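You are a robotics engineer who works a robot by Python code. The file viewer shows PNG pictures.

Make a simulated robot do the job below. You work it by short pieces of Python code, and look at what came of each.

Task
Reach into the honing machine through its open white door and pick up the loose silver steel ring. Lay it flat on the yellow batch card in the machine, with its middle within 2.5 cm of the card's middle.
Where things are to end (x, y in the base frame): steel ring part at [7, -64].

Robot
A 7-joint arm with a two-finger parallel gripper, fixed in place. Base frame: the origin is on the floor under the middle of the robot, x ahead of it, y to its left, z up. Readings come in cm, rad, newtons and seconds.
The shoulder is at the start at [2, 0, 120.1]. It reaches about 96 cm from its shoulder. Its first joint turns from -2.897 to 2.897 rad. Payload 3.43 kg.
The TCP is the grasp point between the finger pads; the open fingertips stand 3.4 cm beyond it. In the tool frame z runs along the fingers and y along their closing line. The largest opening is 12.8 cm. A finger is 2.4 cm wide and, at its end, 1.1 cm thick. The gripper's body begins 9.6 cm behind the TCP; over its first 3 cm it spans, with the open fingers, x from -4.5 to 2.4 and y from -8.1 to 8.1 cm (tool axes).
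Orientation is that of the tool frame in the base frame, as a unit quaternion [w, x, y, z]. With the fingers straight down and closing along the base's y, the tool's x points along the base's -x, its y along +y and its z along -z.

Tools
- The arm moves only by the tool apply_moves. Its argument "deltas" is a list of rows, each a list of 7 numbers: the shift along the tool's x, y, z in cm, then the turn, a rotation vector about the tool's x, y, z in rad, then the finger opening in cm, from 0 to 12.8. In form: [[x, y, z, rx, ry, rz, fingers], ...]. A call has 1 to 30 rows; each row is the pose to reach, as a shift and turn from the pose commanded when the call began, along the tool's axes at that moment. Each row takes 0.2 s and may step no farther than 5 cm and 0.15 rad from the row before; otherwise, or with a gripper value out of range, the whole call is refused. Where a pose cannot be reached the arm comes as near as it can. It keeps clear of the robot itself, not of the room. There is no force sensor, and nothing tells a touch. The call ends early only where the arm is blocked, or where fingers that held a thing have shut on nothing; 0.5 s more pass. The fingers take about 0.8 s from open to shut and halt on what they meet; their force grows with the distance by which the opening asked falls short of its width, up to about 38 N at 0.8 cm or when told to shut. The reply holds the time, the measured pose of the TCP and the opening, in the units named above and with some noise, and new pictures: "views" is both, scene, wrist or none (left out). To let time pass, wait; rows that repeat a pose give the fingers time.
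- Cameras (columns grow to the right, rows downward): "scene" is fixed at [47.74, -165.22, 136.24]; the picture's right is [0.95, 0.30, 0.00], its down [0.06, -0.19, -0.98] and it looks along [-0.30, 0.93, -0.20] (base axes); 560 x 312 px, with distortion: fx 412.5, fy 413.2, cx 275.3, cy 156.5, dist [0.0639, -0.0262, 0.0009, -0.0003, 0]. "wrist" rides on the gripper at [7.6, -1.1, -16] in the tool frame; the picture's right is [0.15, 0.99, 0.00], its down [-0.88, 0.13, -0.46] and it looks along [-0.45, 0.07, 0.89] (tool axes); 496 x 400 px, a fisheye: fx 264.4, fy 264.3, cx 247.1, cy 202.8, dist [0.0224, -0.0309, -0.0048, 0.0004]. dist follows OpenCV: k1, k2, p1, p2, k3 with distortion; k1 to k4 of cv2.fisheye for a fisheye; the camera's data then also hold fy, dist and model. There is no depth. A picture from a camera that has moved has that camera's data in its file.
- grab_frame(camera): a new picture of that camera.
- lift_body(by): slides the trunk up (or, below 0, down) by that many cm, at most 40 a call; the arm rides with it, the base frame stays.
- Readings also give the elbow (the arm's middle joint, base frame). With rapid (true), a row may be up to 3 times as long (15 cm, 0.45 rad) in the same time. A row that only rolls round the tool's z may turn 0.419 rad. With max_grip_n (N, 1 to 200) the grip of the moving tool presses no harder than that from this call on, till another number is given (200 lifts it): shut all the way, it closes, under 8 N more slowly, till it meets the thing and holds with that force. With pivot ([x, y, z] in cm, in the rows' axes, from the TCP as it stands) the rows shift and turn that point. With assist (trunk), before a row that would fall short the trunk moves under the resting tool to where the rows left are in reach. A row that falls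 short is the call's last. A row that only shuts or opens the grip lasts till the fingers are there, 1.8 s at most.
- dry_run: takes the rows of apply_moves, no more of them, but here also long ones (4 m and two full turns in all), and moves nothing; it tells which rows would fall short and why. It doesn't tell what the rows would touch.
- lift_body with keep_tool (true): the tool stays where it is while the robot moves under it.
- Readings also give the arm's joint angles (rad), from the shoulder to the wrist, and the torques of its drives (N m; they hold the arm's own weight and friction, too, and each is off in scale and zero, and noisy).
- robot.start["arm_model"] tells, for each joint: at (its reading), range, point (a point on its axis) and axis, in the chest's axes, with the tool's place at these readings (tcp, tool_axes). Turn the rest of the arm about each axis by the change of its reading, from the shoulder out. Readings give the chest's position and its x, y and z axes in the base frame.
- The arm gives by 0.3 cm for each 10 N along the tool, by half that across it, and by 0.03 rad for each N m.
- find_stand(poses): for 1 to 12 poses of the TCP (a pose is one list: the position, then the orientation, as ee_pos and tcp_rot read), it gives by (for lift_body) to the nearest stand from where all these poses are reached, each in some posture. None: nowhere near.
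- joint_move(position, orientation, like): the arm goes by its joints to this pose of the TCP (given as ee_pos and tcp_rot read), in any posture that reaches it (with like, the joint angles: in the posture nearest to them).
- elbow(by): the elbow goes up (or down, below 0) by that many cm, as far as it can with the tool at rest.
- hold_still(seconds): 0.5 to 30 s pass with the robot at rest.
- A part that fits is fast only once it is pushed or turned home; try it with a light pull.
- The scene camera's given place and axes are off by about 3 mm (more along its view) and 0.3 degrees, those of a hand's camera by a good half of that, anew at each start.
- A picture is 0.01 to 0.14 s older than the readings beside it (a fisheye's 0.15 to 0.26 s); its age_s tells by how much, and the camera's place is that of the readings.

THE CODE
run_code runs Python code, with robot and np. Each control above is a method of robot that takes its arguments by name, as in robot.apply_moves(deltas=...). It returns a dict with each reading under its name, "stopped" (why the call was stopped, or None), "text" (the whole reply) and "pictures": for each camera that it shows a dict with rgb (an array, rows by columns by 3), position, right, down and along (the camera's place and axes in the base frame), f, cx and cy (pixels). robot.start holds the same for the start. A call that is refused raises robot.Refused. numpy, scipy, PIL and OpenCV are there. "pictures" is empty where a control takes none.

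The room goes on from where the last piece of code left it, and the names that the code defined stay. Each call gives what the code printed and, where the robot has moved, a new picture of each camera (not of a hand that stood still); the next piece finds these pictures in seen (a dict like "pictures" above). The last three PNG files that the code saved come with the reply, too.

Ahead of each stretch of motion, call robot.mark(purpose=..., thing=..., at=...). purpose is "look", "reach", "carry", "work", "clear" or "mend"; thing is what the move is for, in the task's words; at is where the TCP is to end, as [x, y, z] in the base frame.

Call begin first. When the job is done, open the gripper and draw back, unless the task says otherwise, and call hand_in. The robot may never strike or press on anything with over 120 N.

Request:
begin()

```text
The code runs in /workdir/runs/start0.
clock: 0.0
ee_pos: [-5.01, -46.48, 125.34]
tcp_rot: [0.0, 0.001, 1.0, -0.001]
finger_gap: 12.78
joint angles: [1.339, 0.264, -0.473, 1.541, 0.12, 1.365, -1.822]
joint torques: [-0.5, -12.48, 0.12, -7.67, 0.13, 0.04, 0.09]
elbow: [3.36, -12.41, 153.98]
trunk travel left (down, up): [-26.5, 6.0]
chest position: [0.03, 0.01, 120.27]
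chest axes: [[1.0, -0.0002, 0.0], [0.0002, 1.0, 0.0], [0.0, 0.0, 1.0]]
at 0 s; pictures: scene, wrist
```

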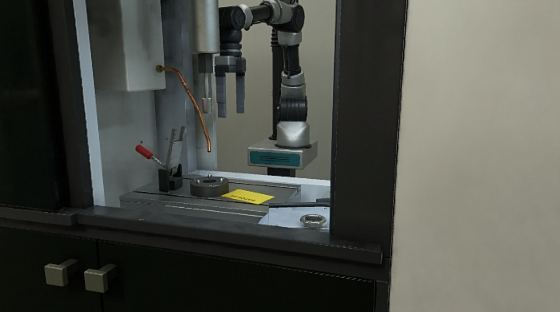

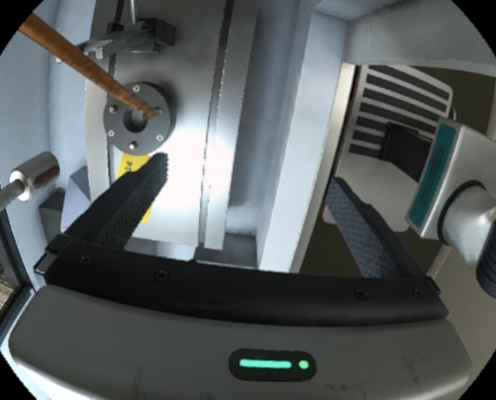

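```python
from PIL import Image
import cv2
s=robot.start
for k,v in s.items():
    if k not in('pictures',): print(k,v)
for c,p in s['pictures'].items():
    print(c,{k:v for k,v in p.items() if k!='rgb'})
sc=s['pictures']['scene']['rgb']; w=s['pictures']['wrist']['rgb']
Image.fromarray(sc).resize((1680,936),Image.LANCZOS).save('a.png')
Image.fromarray(sc[140:250,120:350]).resize((1610,770),Image.BICUBIC).save('b.png')
Image.fromarray(w).resize((1488,1200),Image.LANCZOS).save('c.png')
```

```text
stopped None
text clock: 0.0
ee_pos: [-5.01, -46.48, 125.34]
tcp_rot: [0.0, 0.001, 1.0, -0.001]
finger_gap: 12.78
joint angles: [1.339, 0.264, -0.473, 1.541, 0.12, 1.365, -1.822]
joint torques: [-0.5, -12.48, 0.12, -7.67, 0.13, 0.04, 0.09]
elbow: [3.36, -12.41, 153.98]
trunk travel left (down, up): [-26.5, 6.0]
chest position: [0.03, 0.01, 120.27]
chest axes: [[1.0, -0.0002, 0.0], [0.0002, 1.0, 0.0], [0.0, 0.0, 1.0]]
clock 0.0
ee_pos [-5.01, -46.48, 125.34]
tcp_rot [0.0, 0.001, 1.0, -0.001]
finger_gap 12.78
joint angles [1.339, 0.264, -0.473, 1.541, 0.12, 1.365, -1.822]
joint torques [-0.5, -12.48, 0.12, -7.67, 0.13, 0.04, 0.09]
elbow [3.36, -12.41, 153.98]
trunk travel left (down, up) [-26.5, 6.0]
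chest position [0.03, 0.01, 120.27]
chest axes [[1.0, -0.0002, 0.0], [0.0002, 1.0, 0.0], [0.0, 0.0, 1.0]]
arm_model {'at': [1.33814, 0.26267, -0.47333, 1.54165, 0.1213, 1.36555, -1.82265], 'range': [[-2.86234, 2.86234], [-1.46608, 2.05949], [-2.56563, 2.56563], [0.03491, 2.56563], [-2.86234, 2.86234], [-2.00713, 2.00713], [-3.00197, 3.00197]], 'point': [[2.0, 0.0, -15.0], [2.0, 0.0, 0.0], [2.65, -2.73, 10.43], [3.27, -12.49, 33.93], [0.78, -23.92, 35.16], [-5.01, -46.49, 30.33], [-5.01, -46.5, 23.33]], 'axis': [[0.0, 0.0, -1.0], [0.9731, 0.2305, 0.0], [0.0599, -0.2527, 0.9657], [0.9676, -0.2232, -0.1184], [-0.2436, -0.9484, -0.2029], [0.9686, -0.2488, 0.0], [-0.0002, -0.0009, -1.0]], 'slides': [False, False, False, False, False, False, False], 'tcp': [-5.02, -46.51, 5.23], 'tool_axes': [[-1.0, -0.0004, 0.0002], [-0.0004, 1.0, -0.0009], [-0.0002, -0.0009, -1.0]]}
scene {'position': array([  47.74, -165.22,  136.24]), 'right': array([0.9532, 0.3023, 0.    ]), 'down': array([ 0.0614, -0.1935, -0.9792]), 'along': array([-0.296 ,  0.9334, -0.203 ]), 'f': 412.5, 'cx': 275.3, 'cy': 156.5, 'fy': 413.2, 'dist': array([ 0.0639, -0.0262,  0.0009, -0.0003,  0.    ]), 'model': 'radial', 'age_s': 0.063}
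wrist {'position': array([-12.61, -47.75, 141.27]), 'right': array([-1.456e-01,  9.893e-01, -8.000e-04]), 'down': array([0.8803, 0.1299, 0.4562]), 'along': array([ 0.4515,  0.0657, -0.8899]), 'f': 264.4, 'cx': 247.1, 'cy': 202.8, 'fy': 264.3, 'dist': array([ 0.0224, -0.0309, -0.0048,  0.0004]), 'model': 'fisheye', 'age_s': 0.243}
at 0 s; pictures: a.png, b.png, c.png
```

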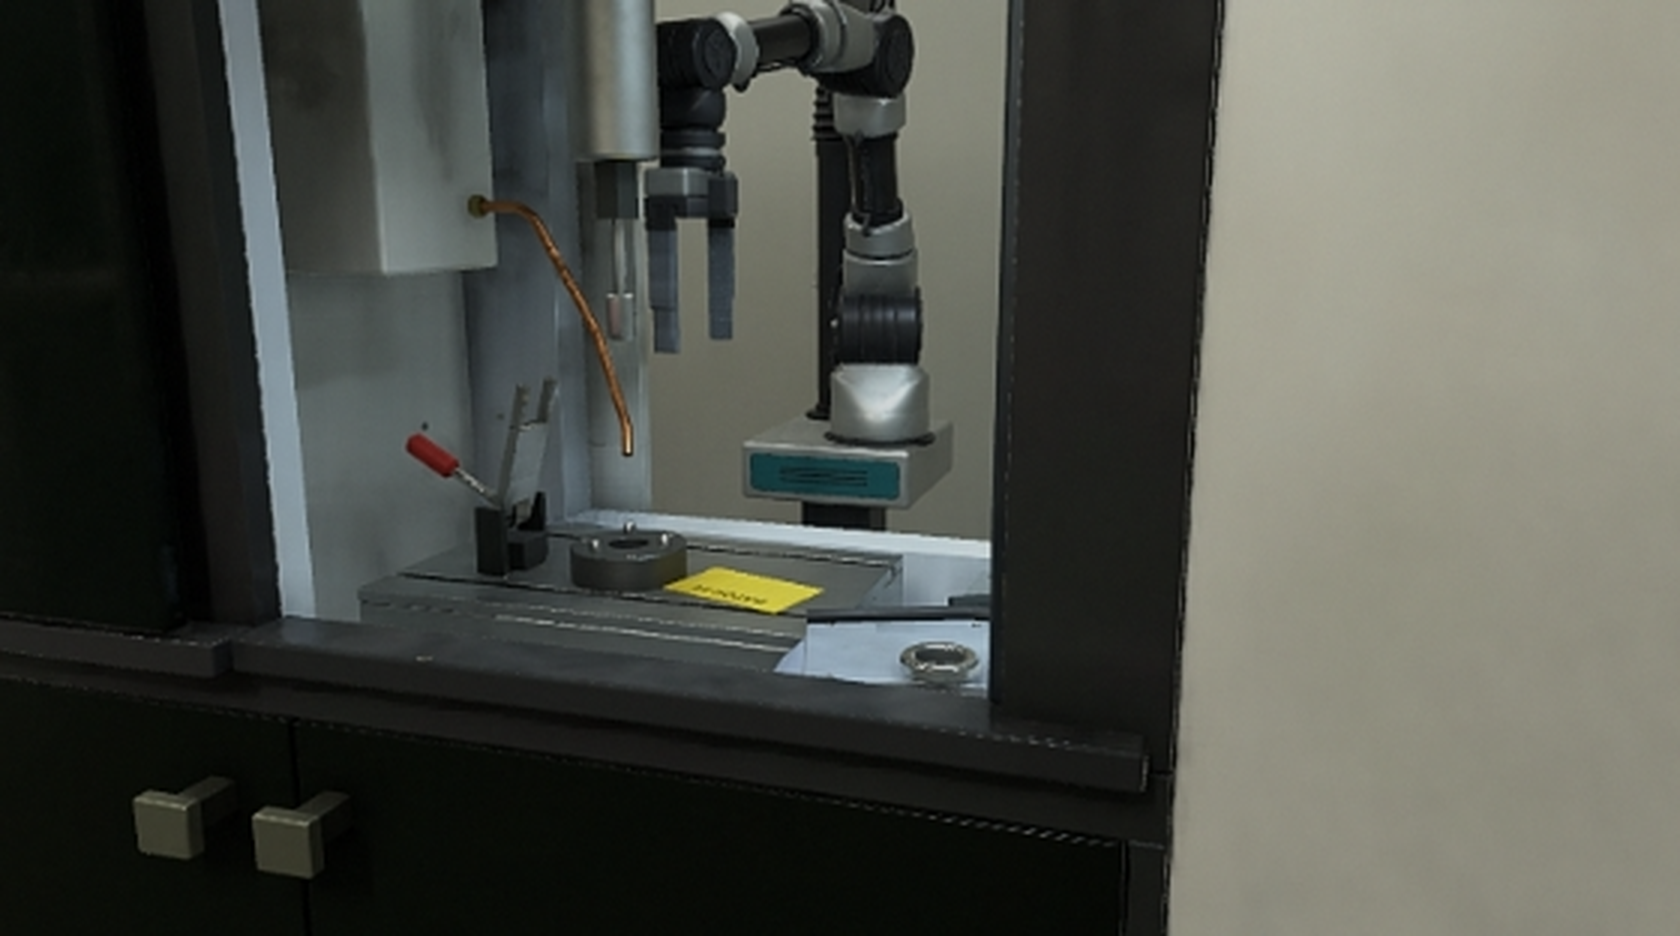

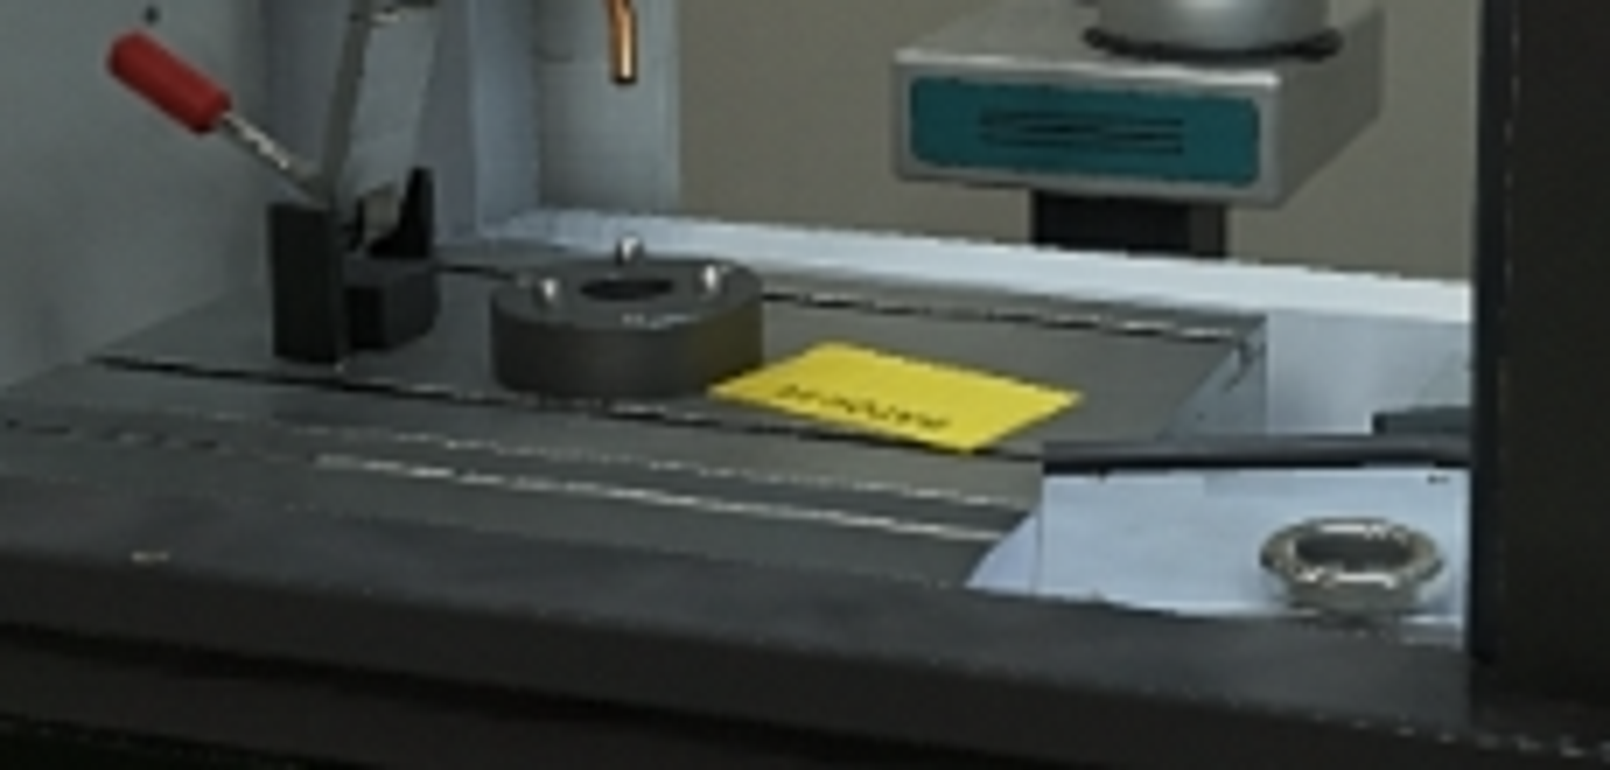

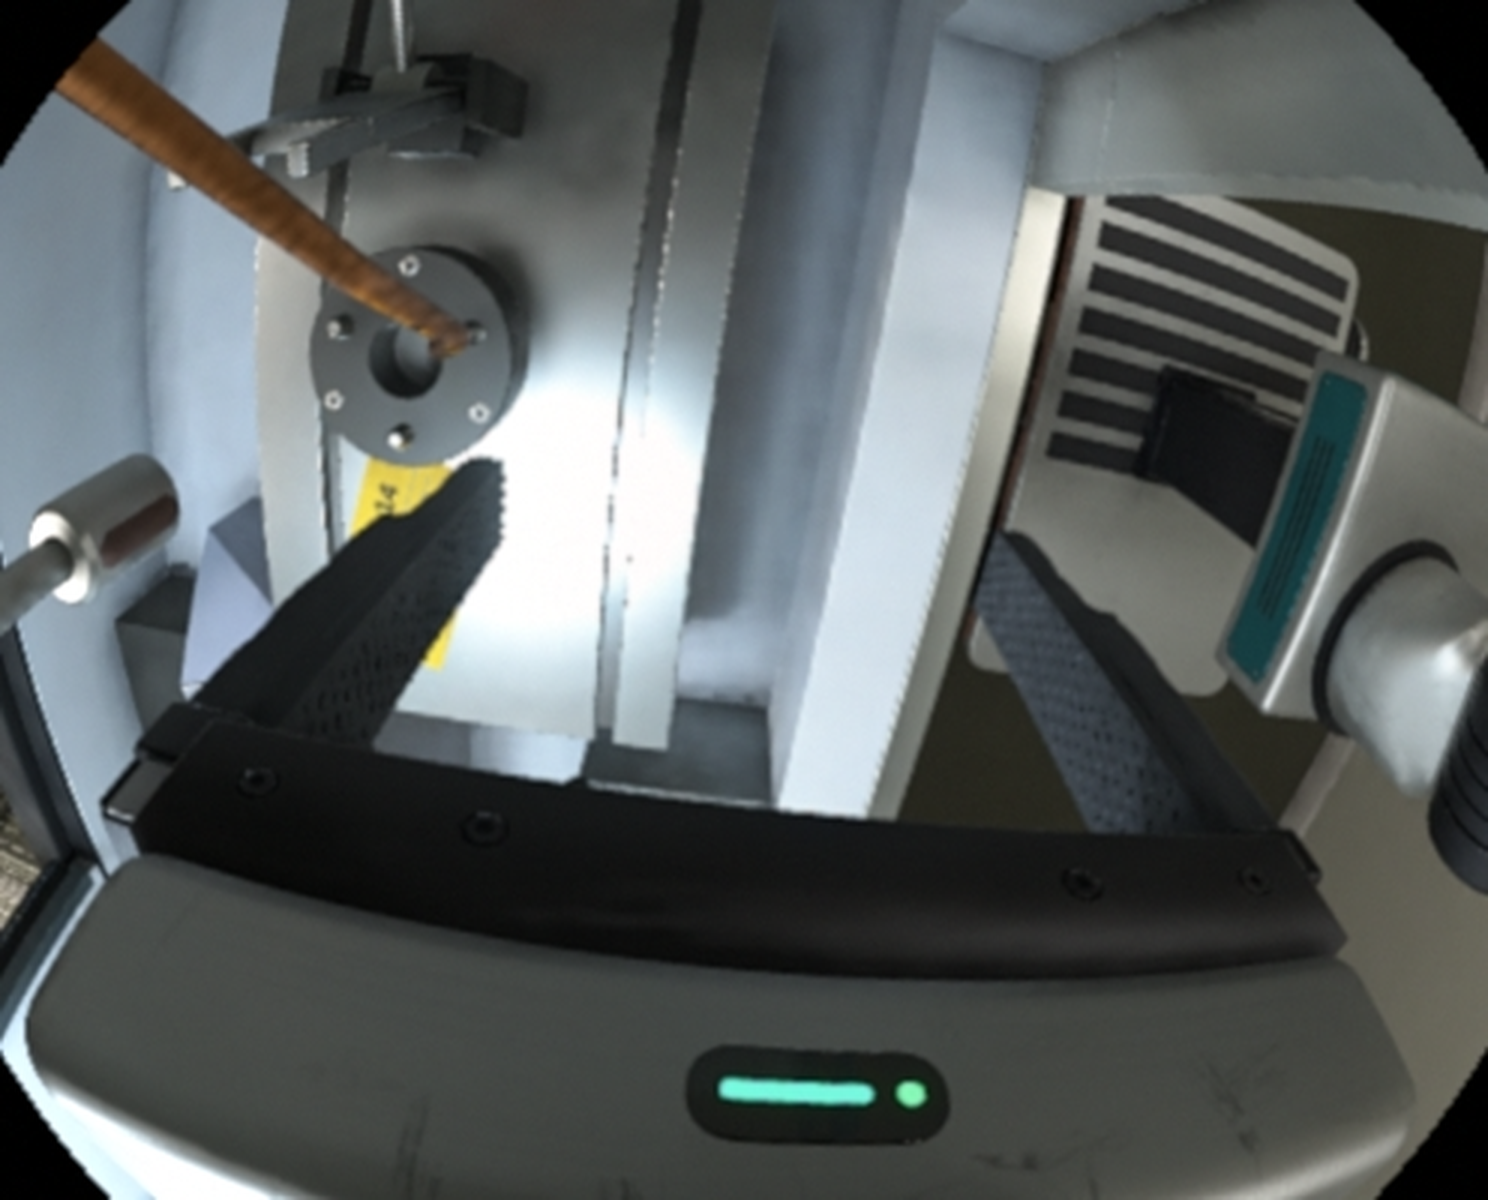

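```python
from scipy.spatial.transform import Rotation as Rot, Slerp
np.set_printoptions(precision=2,suppress=True)
def K(p): return np.array([[p['f'],0,p['cx']],[0,p.get('fy',p['f']),p['cy']],[0,0,1.]])
def RM(p): return np.array([p['right'],p['down'],p['along']]).T
def ray(p,uv):
    a=np.array(uv,float).reshape(1,1,2)
    if p['model']=='fisheye': n=cv2.fisheye.undistortPoints(a,K(p),np.array(p['dist'],float))
    else: n=cv2.undistortPoints(a,K(p),np.array(p['dist'],float))
    d=RM(p)@np.r_[n.ravel(),1]; return np.array(p['position'],float),d/np.linalg.norm(d)
def proj(p,X):
    X=np.array(X,float).reshape(-1,3); c=(X-p['position'])@RM(p)
    if p['model']=='fisheye':
        r=np.hypot(c[:,0],c[:,1]); th=np.arctan2(r,c[:,2]); k=p['dist']
        td=th*(1+k[0]*th**2+k[1]*th**4+k[2]*th**6+k[3]*th**8)
        return np.c_[p['cx']+p['f']*td*c[:,0]/r,p['cy']+p['fy']*td*c[:,1]/r]
    u,_=cv2.projectPoints(c,np.zeros(3),np.zeros(3),K(p),np.array(p['dist'],float)); return u.reshape(-1,2)
def tri(*obs):
    A=np.zeros((3,3));b=np.zeros(3);rs=[ray(*o) for o in obs]
    for o,d in rs:
        M=np.eye(3)-np.outer(d,d);A+=M;b+=M@o
    X=np.linalg.solve(A,b); return X,[round(float(np.linalg.norm(np.cross(X-o,d))),2) for o,d in rs]
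def onp(p,uv,val,ax=2):
    o,d=ray(p,uv); return o+d*(val-o[ax])/d[ax]
def avg(cam,n=12):
    fr=[robot.grab_frame(camera=cam)['pictures'][cam] for i in range(n)]
    p=dict(fr[-1]); p['rgb']=np.mean([f['rgb'] for f in fr],0).round().astype(np.uint8)
    p['position']=np.mean([f['position'] for f in fr],0)
    return p
def crop(p,x0,y0,x1,y1,k,name,gam=1.0,pts=None):
    im=p['rgb'][y0:y1,x0:x1].astype(float)/255
    im=(im**gam*255).astype(np.uint8)
    im=cv2.resize(im,None,fx=k,fy=k,interpolation=cv2.INTER_CUBIC)
    st=10 if k>=5 else 20
    for x in range((x0//st+1)*st,x1,st):
        X=int((x-x0+.5)*k); cv2.line(im,(X,0),(X,8),(255,0,0),1); cv2.putText(im,str(x),(X-12,20),0,.4,(255,60,60),1)
    for y in range((y0//st+1)*st,y1,st):
        Y=int((y-y0+.5)*k); cv2.line(im,(0,Y),(8,Y),(255,0,0),1); cv2.putText(im,str(y),(10,Y+4),0,.4,(255,60,60),1)
    if pts is not None:
        for u,v in proj(p,pts): cv2.circle(im,(int((u-x0+.5)*k),int((v-y0+.5)*k)),2,(255,0,255),-1)
    Image.fromarray(im).save(name)
S0=avg('scene');W0=avg('wrist')
def b2(x,y): return (120+x/7-.5,140+y/7-.5)
def a3(x,y): return (x/3-.5,y/3-.5)
for n,a,b in [('fixture hole',b2(626,289),a3(405,361)),('pipe end',b2(622,80),a3(447,348)),('pin',b2(628,243),a3(474,332)),('pin2',b2(548,285),a3(338,327)),('pin3',b2(712,272),a3(398,438)),('card c',b2(1085,397),a3(443,668)),('hone bottom',a3(621,338),a3(150,490)),('hone top',a3(621,295),a3(58,555)),('table corner',b2(1265,317),a3(668,748))]:
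    print(n,*tri((S0,a),(W0,b)))
crop(S0,250,180,350,245,14,'a.png')
crop(S0,60,0,400,280,4,'b.png',0.6)
```

```text
fixture hole [ -4.95 -62.66 105.62] [0.35, 0.35]
pipe end [ -7.2  -57.8  113.23] [0.26, 0.26]
pin [ -6.7  -58.93 106.51] [0.36, 0.36]
pin2 [ -6.65 -65.9  106.51] [0.3, 0.3]
pin3 [ -1.27 -62.56 106.55] [0.45, 0.45]
card c [ 14.25 -62.02 102.41] [0.56, 0.56]
hone bottom [ -5.25 -62.24 125.05] [0.4, 0.4]
hone top [ -5.12 -62.23 128.96] [0.41, 0.41]
table corner [ 18.01 -47.85 102.13] [0.52, 0.52]
at 0 s; pictures: a.png, b.png
```

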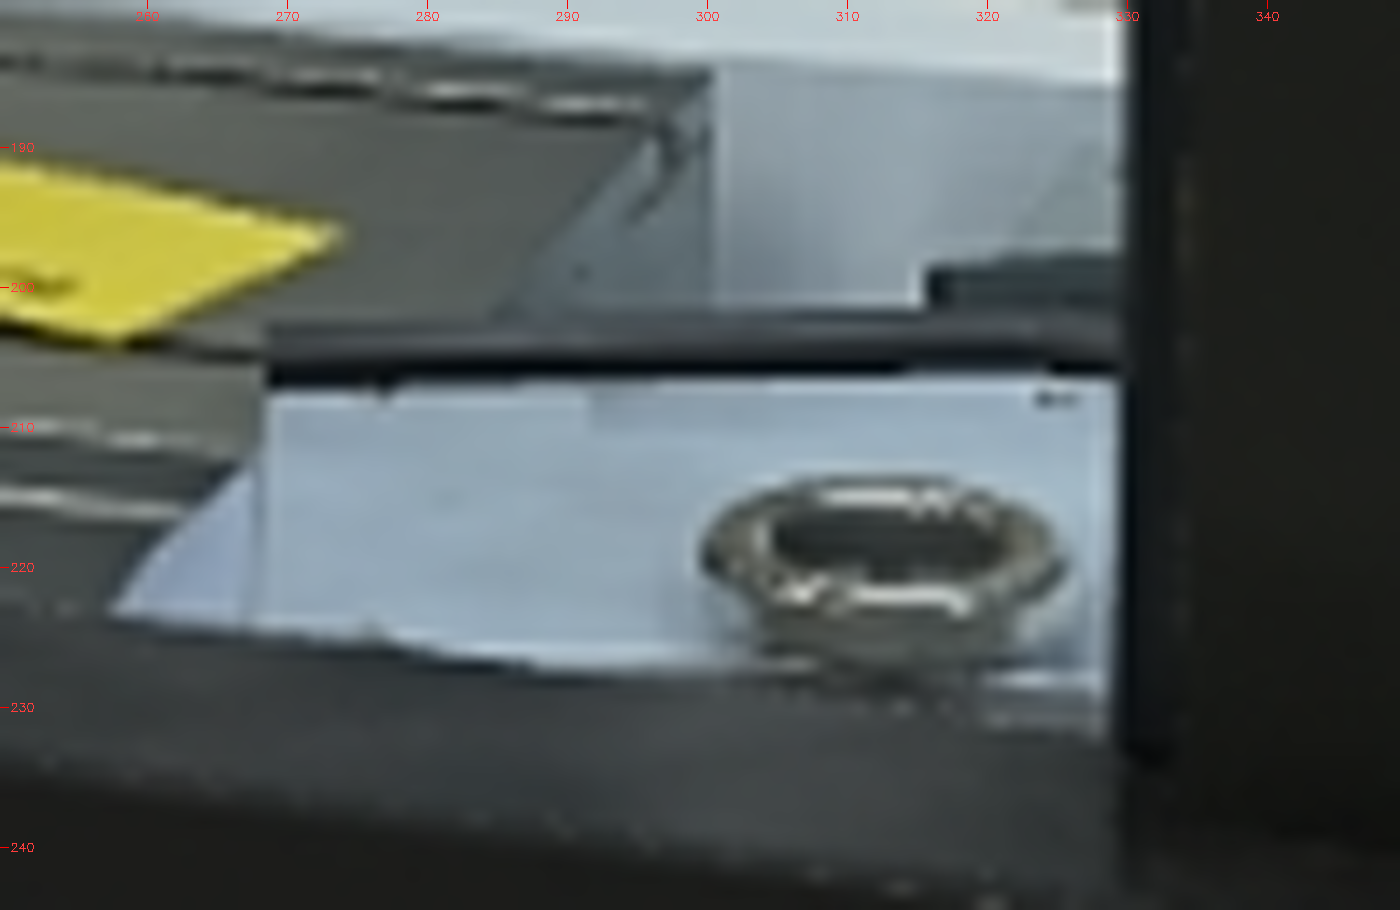

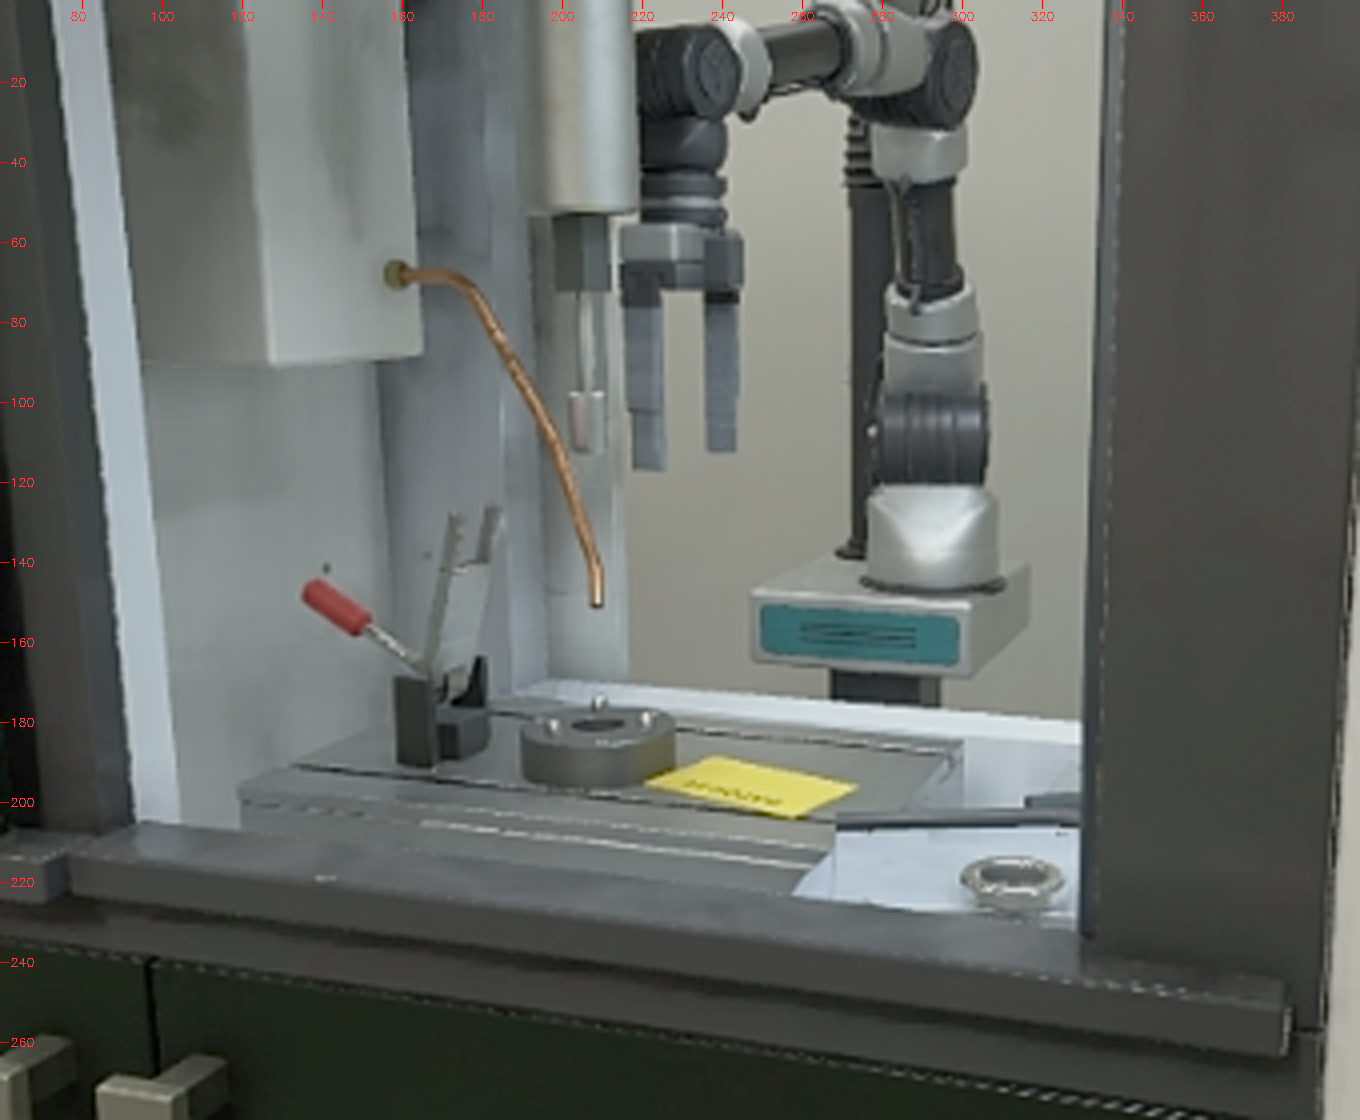

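```python
for z in (96,98,100,102,104,106,108): print(z,onp(S0,(312.5,218.5),z),'bar',onp(S0,(268.5,204),z),onp(S0,(329,203),z))
cs=np.array([onp(S0,b2(*c),102.3) for c in [(708,390),(826,342),(1085,397),(968,451)]]);print(cs,cs.mean(0))
for n,uv in [('door l',(216,170)),('sill r',(329,179)),('sill in r',(329,185.5)),('sill in l',(190,173))]:
    print(n,[onp(S0,uv,y,1) for y in (-30,-35,-40)])
for uv in [(1030,190),(870,815),(780,805),(940,40),(1045,65),(1480,230),(1200,195)]:
    print(uv,[onp(W0,a3(*uv),z) for z in (100,102,104)])
for uv in [(330,233),(330,180),(335,0),(93,205)]:
    print(uv,[onp(S0,uv,y,1) for y in (-85,-90,-95)])
crop(W0,0,140,300,330,5,'a.png',0.7,pts=[onp(S0,(312.5,218.5),z) for z in range(96,109)])
```

```text
96 [ 24.6  -57.98  96.  ] bar [  8.88 -49.61  96.  ] [ 26.49 -42.94  96.  ]
98 [ 25.75 -63.31  98.  ] bar [ 10.81 -55.36  98.  ] [ 27.55 -49.02  98.  ]
100 [ 26.9  -68.64 100.  ] bar [ 12.74 -61.11 100.  ] [ 28.6 -55.1 100. ]
102 [ 28.05 -73.97 102.  ] bar [ 14.67 -66.85 102.  ] [ 29.66 -61.18 102.  ]
104 [ 29.2 -79.3 104. ] bar [ 16.6 -72.6 104. ] [ 30.72 -67.25 104.  ]
106 [ 30.35 -84.63 106.  ] bar [ 18.53 -78.34 106.  ] [ 31.77 -73.33 106.  ]
108 [ 31.5  -89.96 108.  ] bar [ 20.47 -84.09 108.  ] [ 32.83 -79.41 108.  ]
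[[ -0.23 -64.36 102.3 ]
 [  1.59 -56.62 102.3 ]
 [ 14.38 -60.76 102.3 ]
 [ 12.28 -68.5  102.3 ]] [  7.01 -62.56 102.3 ]
door l [array([-18.18, -30.  , 100.29]), array([-15.74, -35.  , 101.62]), array([-13.31, -40.  , 102.95])]
sill r [array([ 24.03, -30.  , 100.23]), array([ 24.91, -35.  , 101.56]), array([ 25.78, -40.  , 102.89])]
sill in r [array([ 24.09, -30.  ,  97.95]), array([ 24.96, -35.  ,  99.36]), array([ 25.84, -40.  , 100.78])]
sill in l [array([-29.01, -30.  ,  98.35]), array([-26.18, -35.  ,  99.75]), array([-23.34, -40.  , 101.15])]
(1030, 190) [array([-17.89, -33.61, 100.  ]), array([-17.63, -34.29, 102.  ]), array([-17.38, -34.98, 104.  ])]
(870, 815) [array([ 22.94, -33.59, 100.  ]), array([ 21.22, -34.27, 102.  ]), array([ 19.5 , -34.96, 104.  ])]
(780, 805) [array([ 22.81, -40.  , 100.  ]), array([ 21.09, -40.37, 102.  ]), array([ 19.38, -40.75, 104.  ])]
(940, 40) [array([-24.78, -39.62, 100.  ]), array([-24.19, -40.01, 102.  ]), array([-23.6, -40.4, 104. ])]
(1045, 65) [array([-25.04, -33.94, 100.  ]), array([-24.44, -34.6 , 102.  ]), array([-23.84, -35.27, 104.  ])]
(1480, 230) [array([-29.42,   2.79, 100.  ]), array([-28.6 ,   0.34, 102.  ]), array([-27.79,  -2.11, 104.  ])]
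(1200, 195) [array([-20.82, -23.49, 100.  ]), array([-20.42, -24.67, 102.  ]), array([-20.02, -25.84, 104.  ])]
(330, 233) [array([ 34.16, -85.  , 103.42]), array([ 35.01, -90.  , 105.47]), array([ 35.86, -95.  , 107.51])]
(330, 180) [array([ 33.88, -85.  , 114.69]), array([ 34.74, -90.  , 116.03]), array([ 35.61, -95.  , 117.37])]
(335, 0) [array([ 33.81, -85.  , 148.83]), array([ 34.68, -90.  , 148.05]), array([ 35.54, -95.  , 147.26])]
(93, 205) [array([-24.85, -85.  , 103.67]), array([-20.32, -90.  , 105.7 ]), array([-15.8 , -95.  , 107.73])]
at 0 s; pictures: a.png
```

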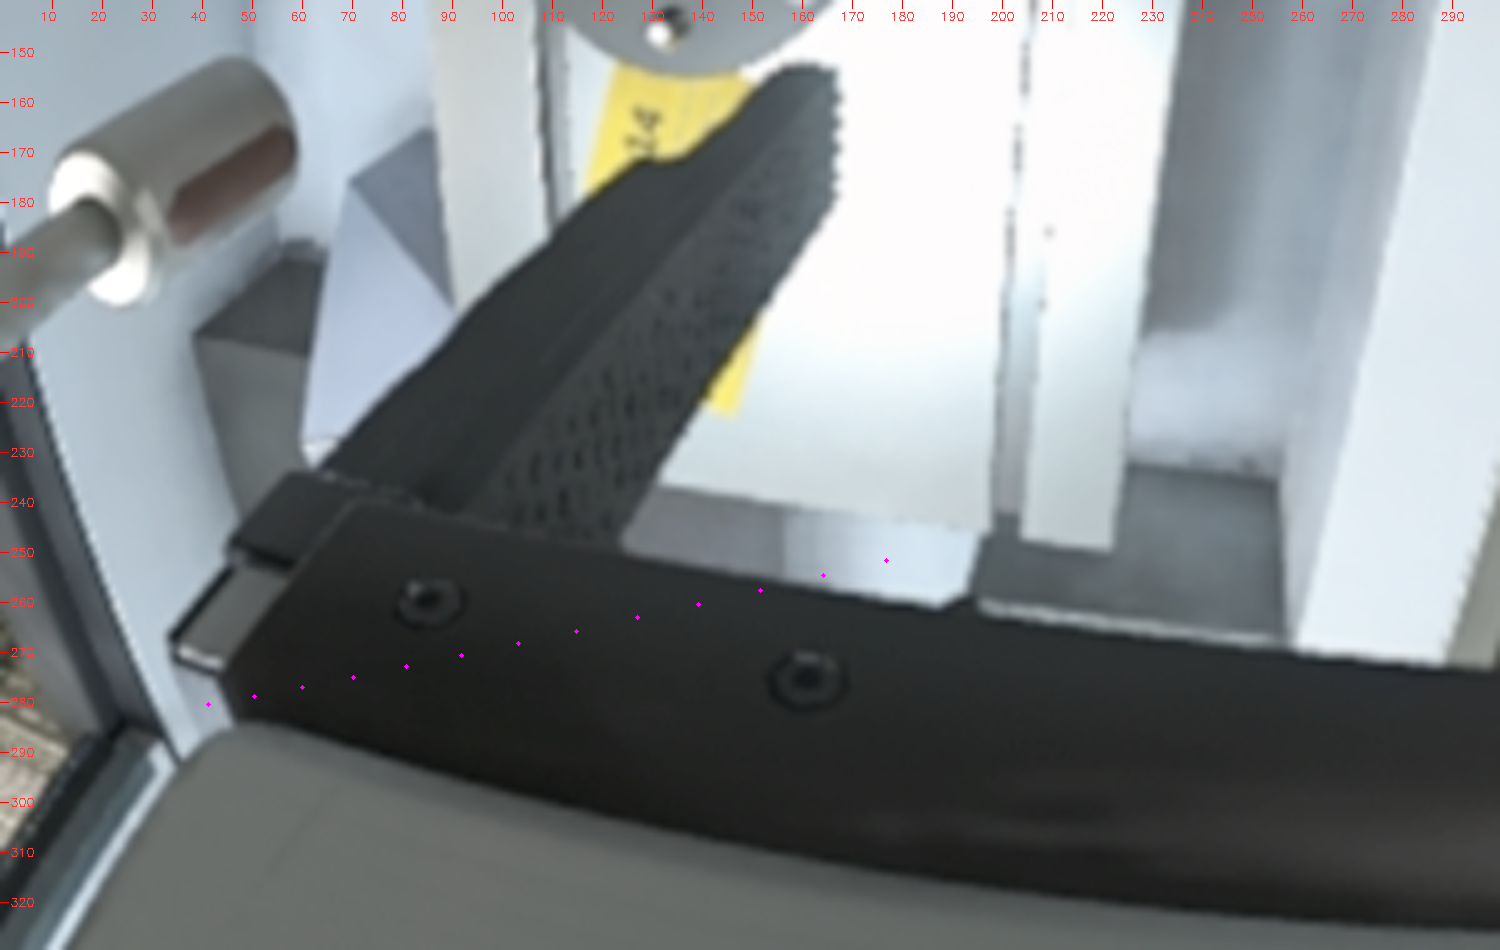

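```python
def q2R(q): return Rot.from_quat([q[1],q[2],q[3],q[0]])
def R2q(R): q=R.as_quat(); return [q[3],q[0],q[1],q[2]]
Rd=q2R([0,0,1,0])
def yaw(deg): return Rot.from_euler('z',deg,degrees=True)*Rd
cmd={'p':np.array(s['ee_pos'],float),'R':q2R(s['tcp_rot']),'g':12.8}
def bez(P,t):
    P=[np.array(p,float) for p in P]
    while len(P)>1: P=[(1-t)*a+t*b for a,b in zip(P[:-1],P[1:])]
    return P[0]
def path(ctrl,R1,g1,n,rwin=(0,1)):
    sl=Slerp([0,1],Rot.concatenate([cmd['R'],R1]));out=[]
    ts=np.linspace(0,1,400);pp=np.array([bez([cmd['p']]+list(ctrl),t) for t in ts]);L=np.r_[0,np.cumsum(np.linalg.norm(np.diff(pp,axis=0),axis=1))]
    for i in range(1,n+1):
        u=i/n; u=0.35*u+0.65*(3*u*u-2*u**3)
        t=np.interp(u*L[-1],L,ts)
        r=float(np.clip((u-rwin[0])/(rwin[1]-rwin[0]),0,1))
        out.append((bez([cmd['p']]+list(ctrl),t),sl(r),cmd['g']+(g1-cmd['g'])*u))
    return out
def rows(ps):
    Ri=cmd['R'].inv()
    return [[*map(float,Ri.apply(p-cmd['p'])),*map(float,(Ri*R).as_rotvec()),float(np.clip(g,0,12.8))] for p,R,g in ps]
def go(ps,**kw):
    r=robot.apply_moves(deltas=rows(ps),**kw)
    cmd['p'],cmd['R'],cmd['g']=ps[-1]
    print(r['text']); return r
ps=path([(14,-47,124),(20,-62,121)],yaw(-45),12.8,12,(0.15,1))
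for p,R,g in ps: print(p,np.hypot(p[0]+5.2,p[1]+62.2).round(1))
print(robot.dry_run(deltas=rows(ps))['text'])
for y in (-45,-90,-135):
    print(robot.dry_run(deltas=rows(ps+[(np.array([28,-75,115]),yaw(y),9),(np.array([28,-75,103]),yaw(y),9)]))['text'])
```

```text
[ -3.68 -46.53 125.24] 15.7
[ -1.65 -46.7  125.08] 15.9
[  0.94 -47.05 124.85] 16.3
[  3.9  -47.7  124.54] 17.1
[  7.04 -48.75 124.15] 18.2
[ 10.14 -50.26 123.69] 19.4
[ 12.97 -52.2  123.16] 20.7
[ 15.37 -54.45 122.62] 22.0
[ 17.24 -56.8  122.08] 23.1
[ 18.59 -58.99 121.61] 24.0
[ 19.49 -60.8  121.24] 24.7
[ 20. -62. 121.] 25.2
every row is in reach
would fall short: row 13, 14 (row 13: the arm is stretched; short by 13.8 cm and 0.0 rad; no clear posture reaches the last pose from here; with assist the robot looks for a place from which the rows are in reach)
would fall short: row 13, 14 (row 13: the arm is stretched; short by 13.8 cm and 0.663 rad; no clear posture reaches the last pose from here; with assist the robot looks for a place from which the rows are in reach)
would fall short: row 13, 14 (row 13: the arm is stretched; short by 13.8 cm and 1.326 rad; no clear posture reaches the last pose from here; with assist the robot looks for a place from which the rows are in reach)
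at 0 s; pictures: scene, wrist
```

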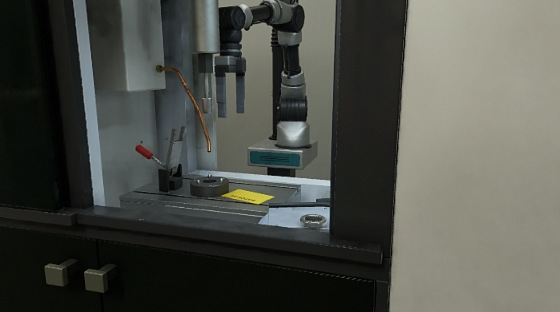

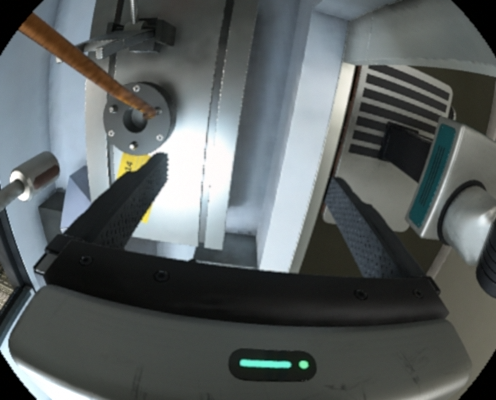

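```python
def ori(y,t): return Rot.from_euler('z',y,degrees=True)*Rot.from_euler('y',-t,degrees=True)*Rd
ps=path([(15,-47,123),(22,-62,118)],ori(-70,20),11.0,15,(0.08,1))
d=robot.dry_run(deltas=rows(ps));print(d['text'])
for t in (25,30,35): print(t,robot.dry_run(deltas=rows(ps+[(np.array([28,-75,103]),ori(-70,t),9)]))['text'])
if 'every row' in d['text']:
    robot.mark(purpose='reach',thing='steel ring',at=[22,-62,118])
    r=go(ps)
```

```text
every row is in reach
25 every row is in reach
30 every row is in reach
35 every row is in reach
clock: 3.5
ee_pos: [21.96, -61.92, 117.97]
tcp_rot: [0.14, 0.563, 0.808, -0.099]
finger_gap: 11.05
joint angles: [0.951, 0.604, -0.497, 1.316, 0.377, 0.958, -0.274]
joint torques: [-1.01, -18.31, -1.45, -7.77, 0.34, -0.49, 0.15]
elbow: [13.84, -19.54, 147.94]
joints allow a turn about the tool's z of: [3.665, -3.491]
trunk travel left (down, up): [-26.5, 6.0]
chest position: [0.04, 0.0, 120.27]
chest axes: [[1.0, 0.0, -0.0001], [0.0, 1.0, 0.0002], [0.0001, -0.0002, 1.0]]
at 4 s; pictures: scene, wrist
```

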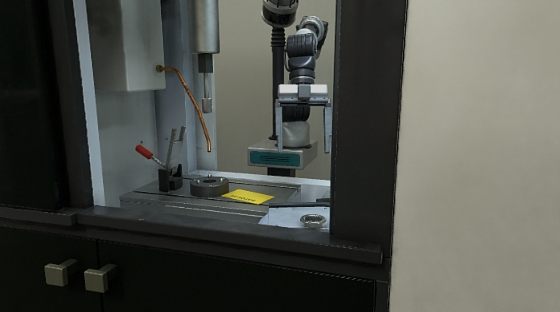

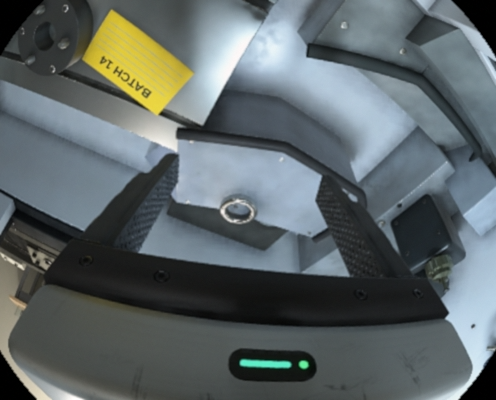

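```python
S1=avg('scene');W1=avg('wrist')
print({k:v for k,v in W1.items() if k!='rgb'})
crop(W1,0,0,496,400,3,'a.png')
crop(W1,205,180,275,240,18,'b.png',pts=[onp(S0,(312.5,218.5),z) for z in range(96,109)])
crop(W1,150,100,390,280,6,'c.png')
```

```text
{'position': array([ 16.57, -50.69, 130.43]), 'right': array([ 0.88,  0.47, -0.05]), 'down': array([ 0.36, -0.59,  0.72]), 'along': array([ 0.31, -0.66, -0.69]), 'f': 264.4, 'cx': 247.1, 'cy': 202.8, 'fy': 264.3, 'dist': array([ 0.02, -0.03, -0.  ,  0.  ]), 'model': 'fisheye', 'age_s': 0.228}
at 4 s; pictures: a.png, b.png, c.png
```

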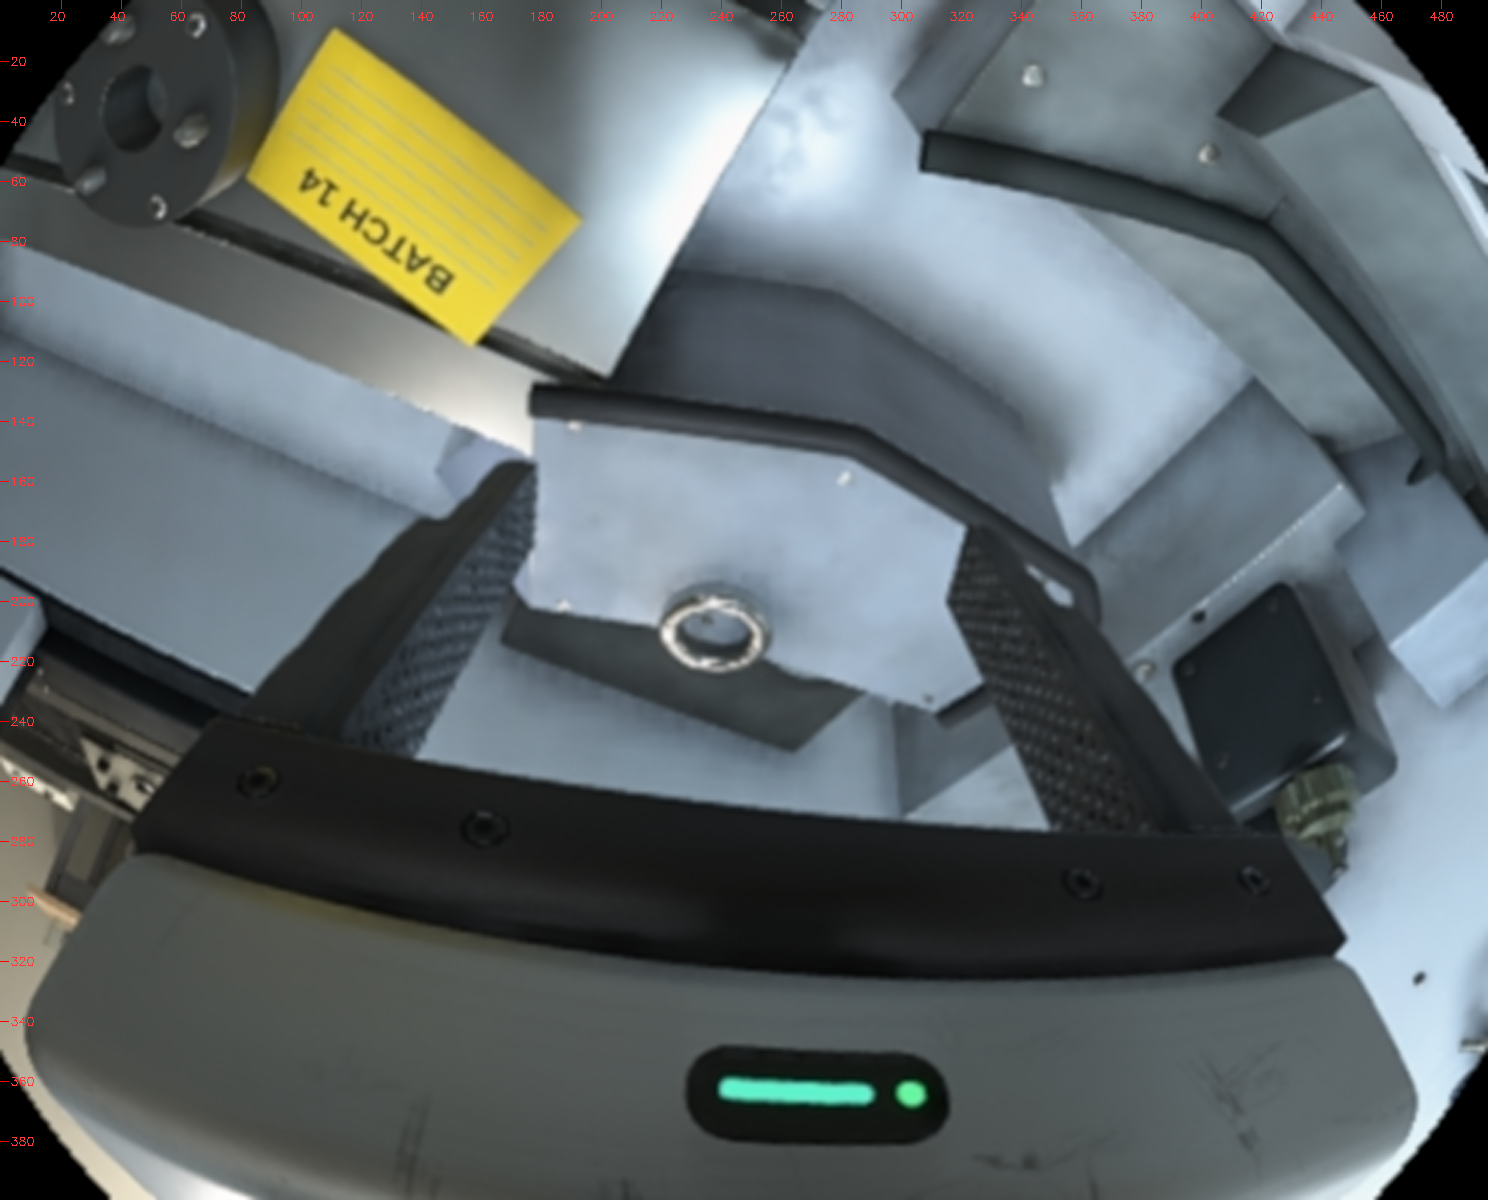

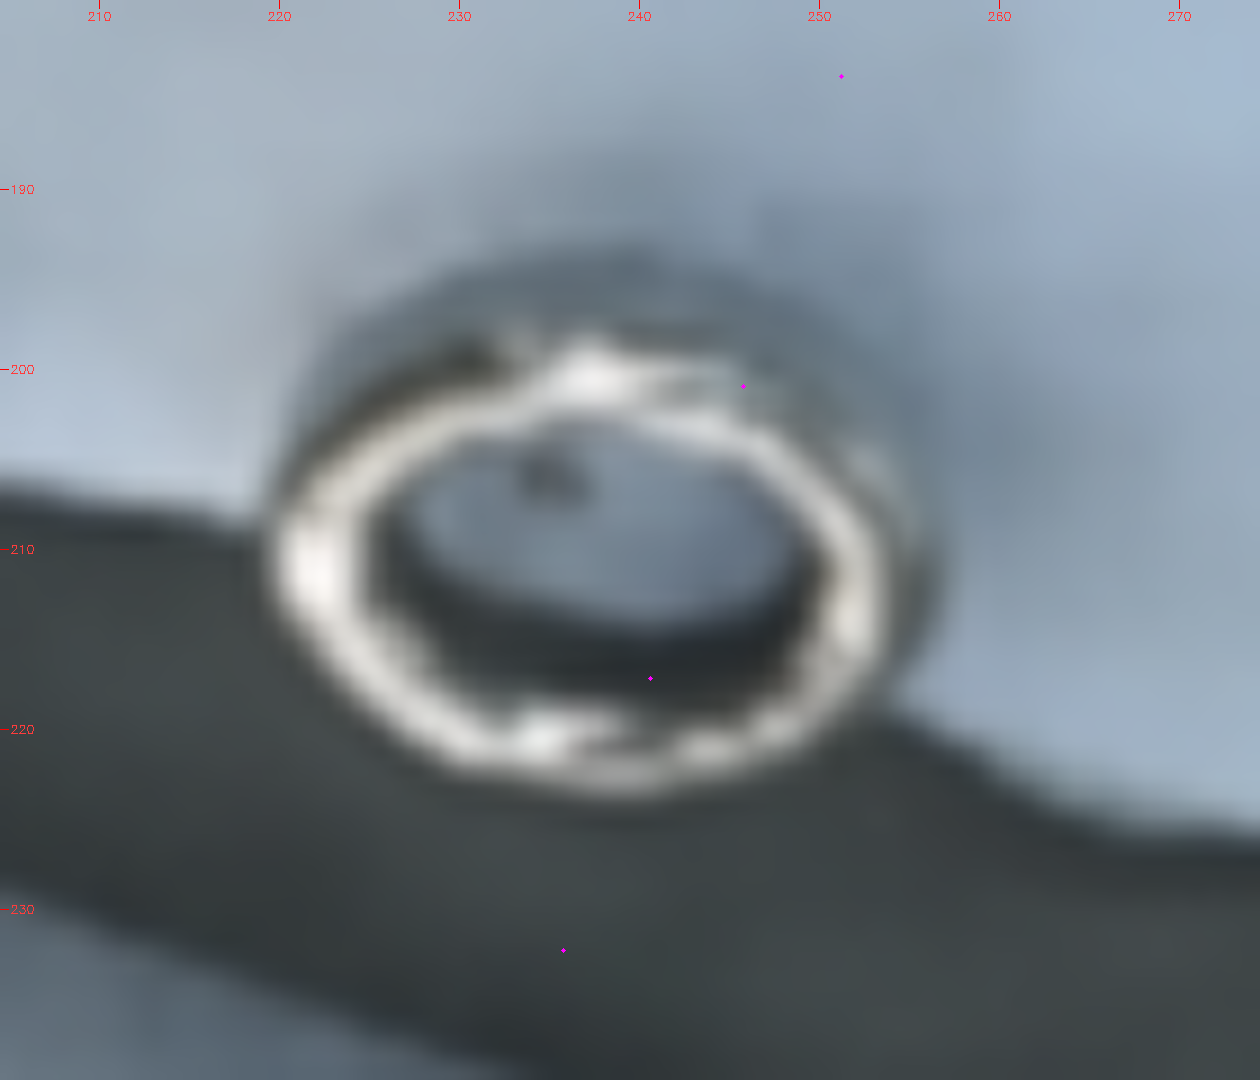

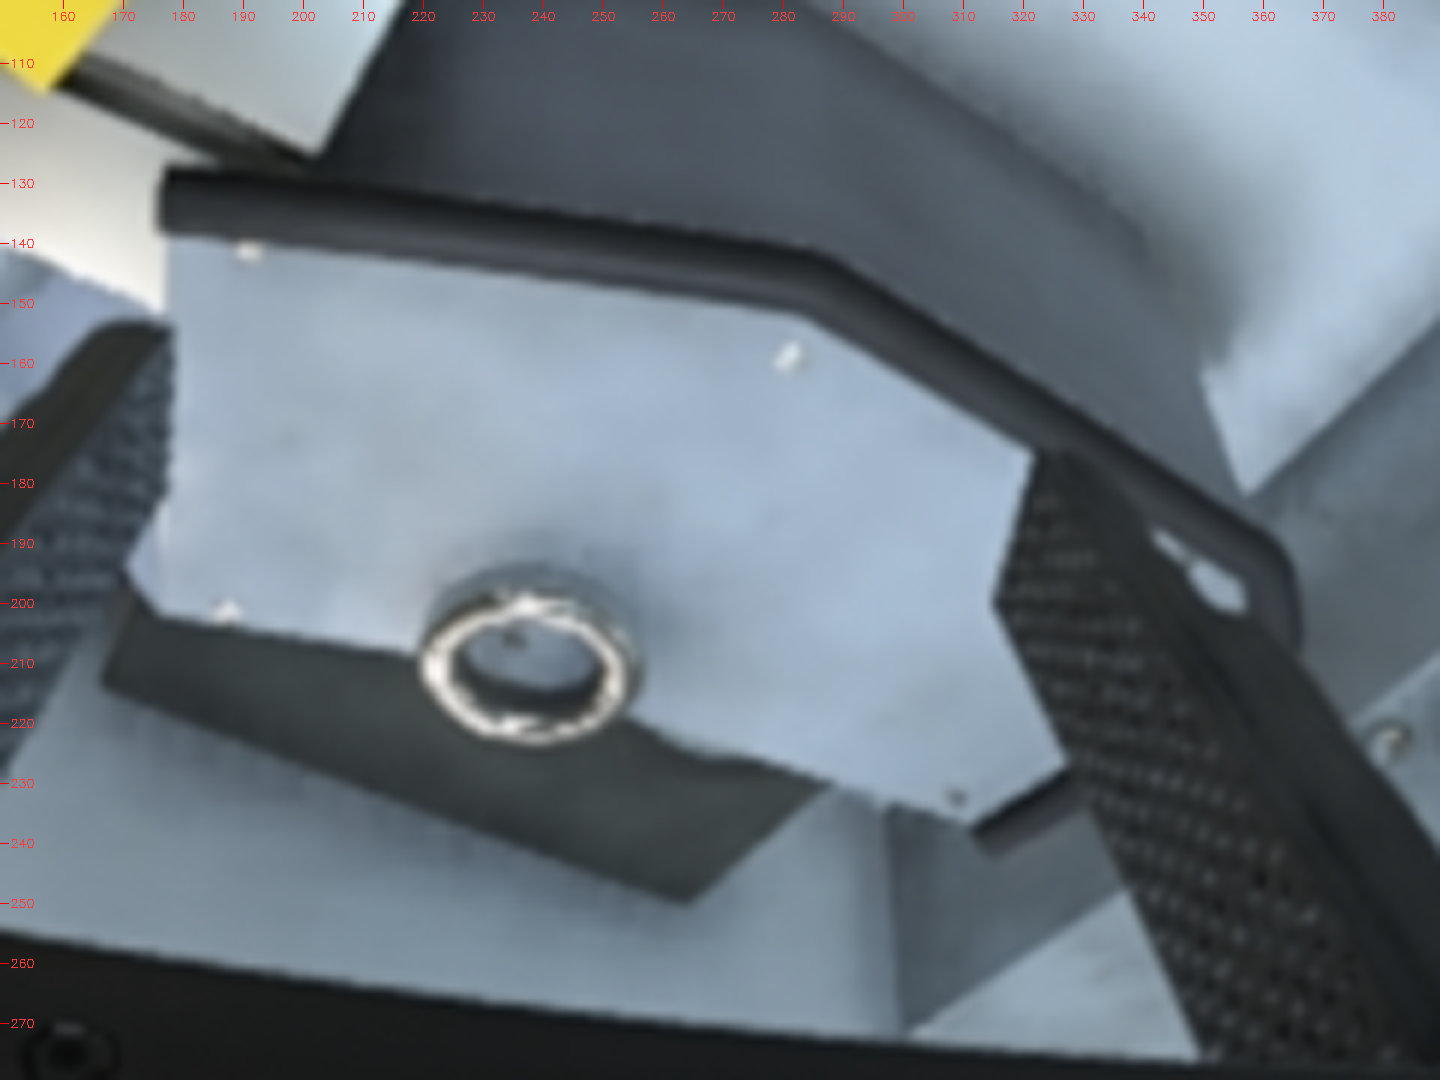

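```python
def b14(x,y): return (250+x/14-.5,180+y/14-.5)
for n,a,b in [('ring',(312.6,218.3),(237.3,211.3)),('c0',b2(708,390),a3(244,177)),('c1',b2(826,342),a3(333,27)),('c2',b2(1085,397),a3(584,219)),('c3',b2(968,451),a3(473,348)),('screw1',b14(385,390),(190.5,141)),('screw2',b14(1055,398),(281,159)),('screw3',b14(372,630),(187.3,201.5)),('trim end',b14(268,358),(176,133))]:
    print(n,*tri((S0,a),(W1,b)))
for n,a,b in [('c2',a3(443,668),a3(584,219)),('hole',a3(405,361),a3(133,108)),('bolt',a3(334,400),a3(157,207)),('bolt2',a3(479,412),a3(196,25)),('bolt3',a3(409,265),a3(67,94))]:
    print(n,*tri((W0,a),(W1,b)))
tcp=np.array(r['ee_pos']);Rt=q2R(r['tcp_rot']);g=r['finger_gap']
tips=[tcp+Rt.apply([x,sg*(g/2+y),3.4]) for x in(-1.2,1.2) for y in (0,1.1) for sg in(-1,1)]
crop(S1,260,70,345,165,11,'a.png',0.7,pts=tips)
crop(W1,120,120,390,280,6,'b.png',0.6,pts=tips)
tips0=[np.array(s['ee_pos'])+Rd.apply([x,sg*(6.39+y),3.4]) for x in(-1.2,1.2) for y in (0,1.1) for sg in(-1,1)]
crop(S0,185,85,285,210,9,'c.png',0.7,pts=tips0)
```

```text
ring [ 28.68 -78.62 103.7 ] [0.39, 0.39]
c0 [  0.37 -65.54 102.68] [0.04, 0.04]
c1 [  2.53 -58.44 102.8 ] [0.17, 0.17]
c2 [ 14.68 -62.07 102.74] [0.12, 0.12]
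c3 [ 12.47 -69.28 102.59] [0.09, 0.09]
screw1 [ 17.87 -70.72 102.71] [0.34, 0.34]
screw2 [ 29.41 -67.58 102.6 ] [0.36, 0.36]
screw3 [ 21.2  -81.8  102.61] [0.26, 0.26]
trim end [ 15.65 -70.32 102.95] [0.22, 0.22]
c2 [ 14.45 -62.66 101.22] [0.06, 0.06]
hole [ -5.07 -63.08 104.59] [0.17, 0.17]
bolt [ -2.82 -67.17 104.53] [0.13, 0.13]
bolt2 [ -2.76 -59.15 104.38] [0.16, 0.16]
bolt3 [ -9.8  -63.09 104.52] [0.2, 0.2]
at 4 s; pictures: a.png, b.png, c.png
```

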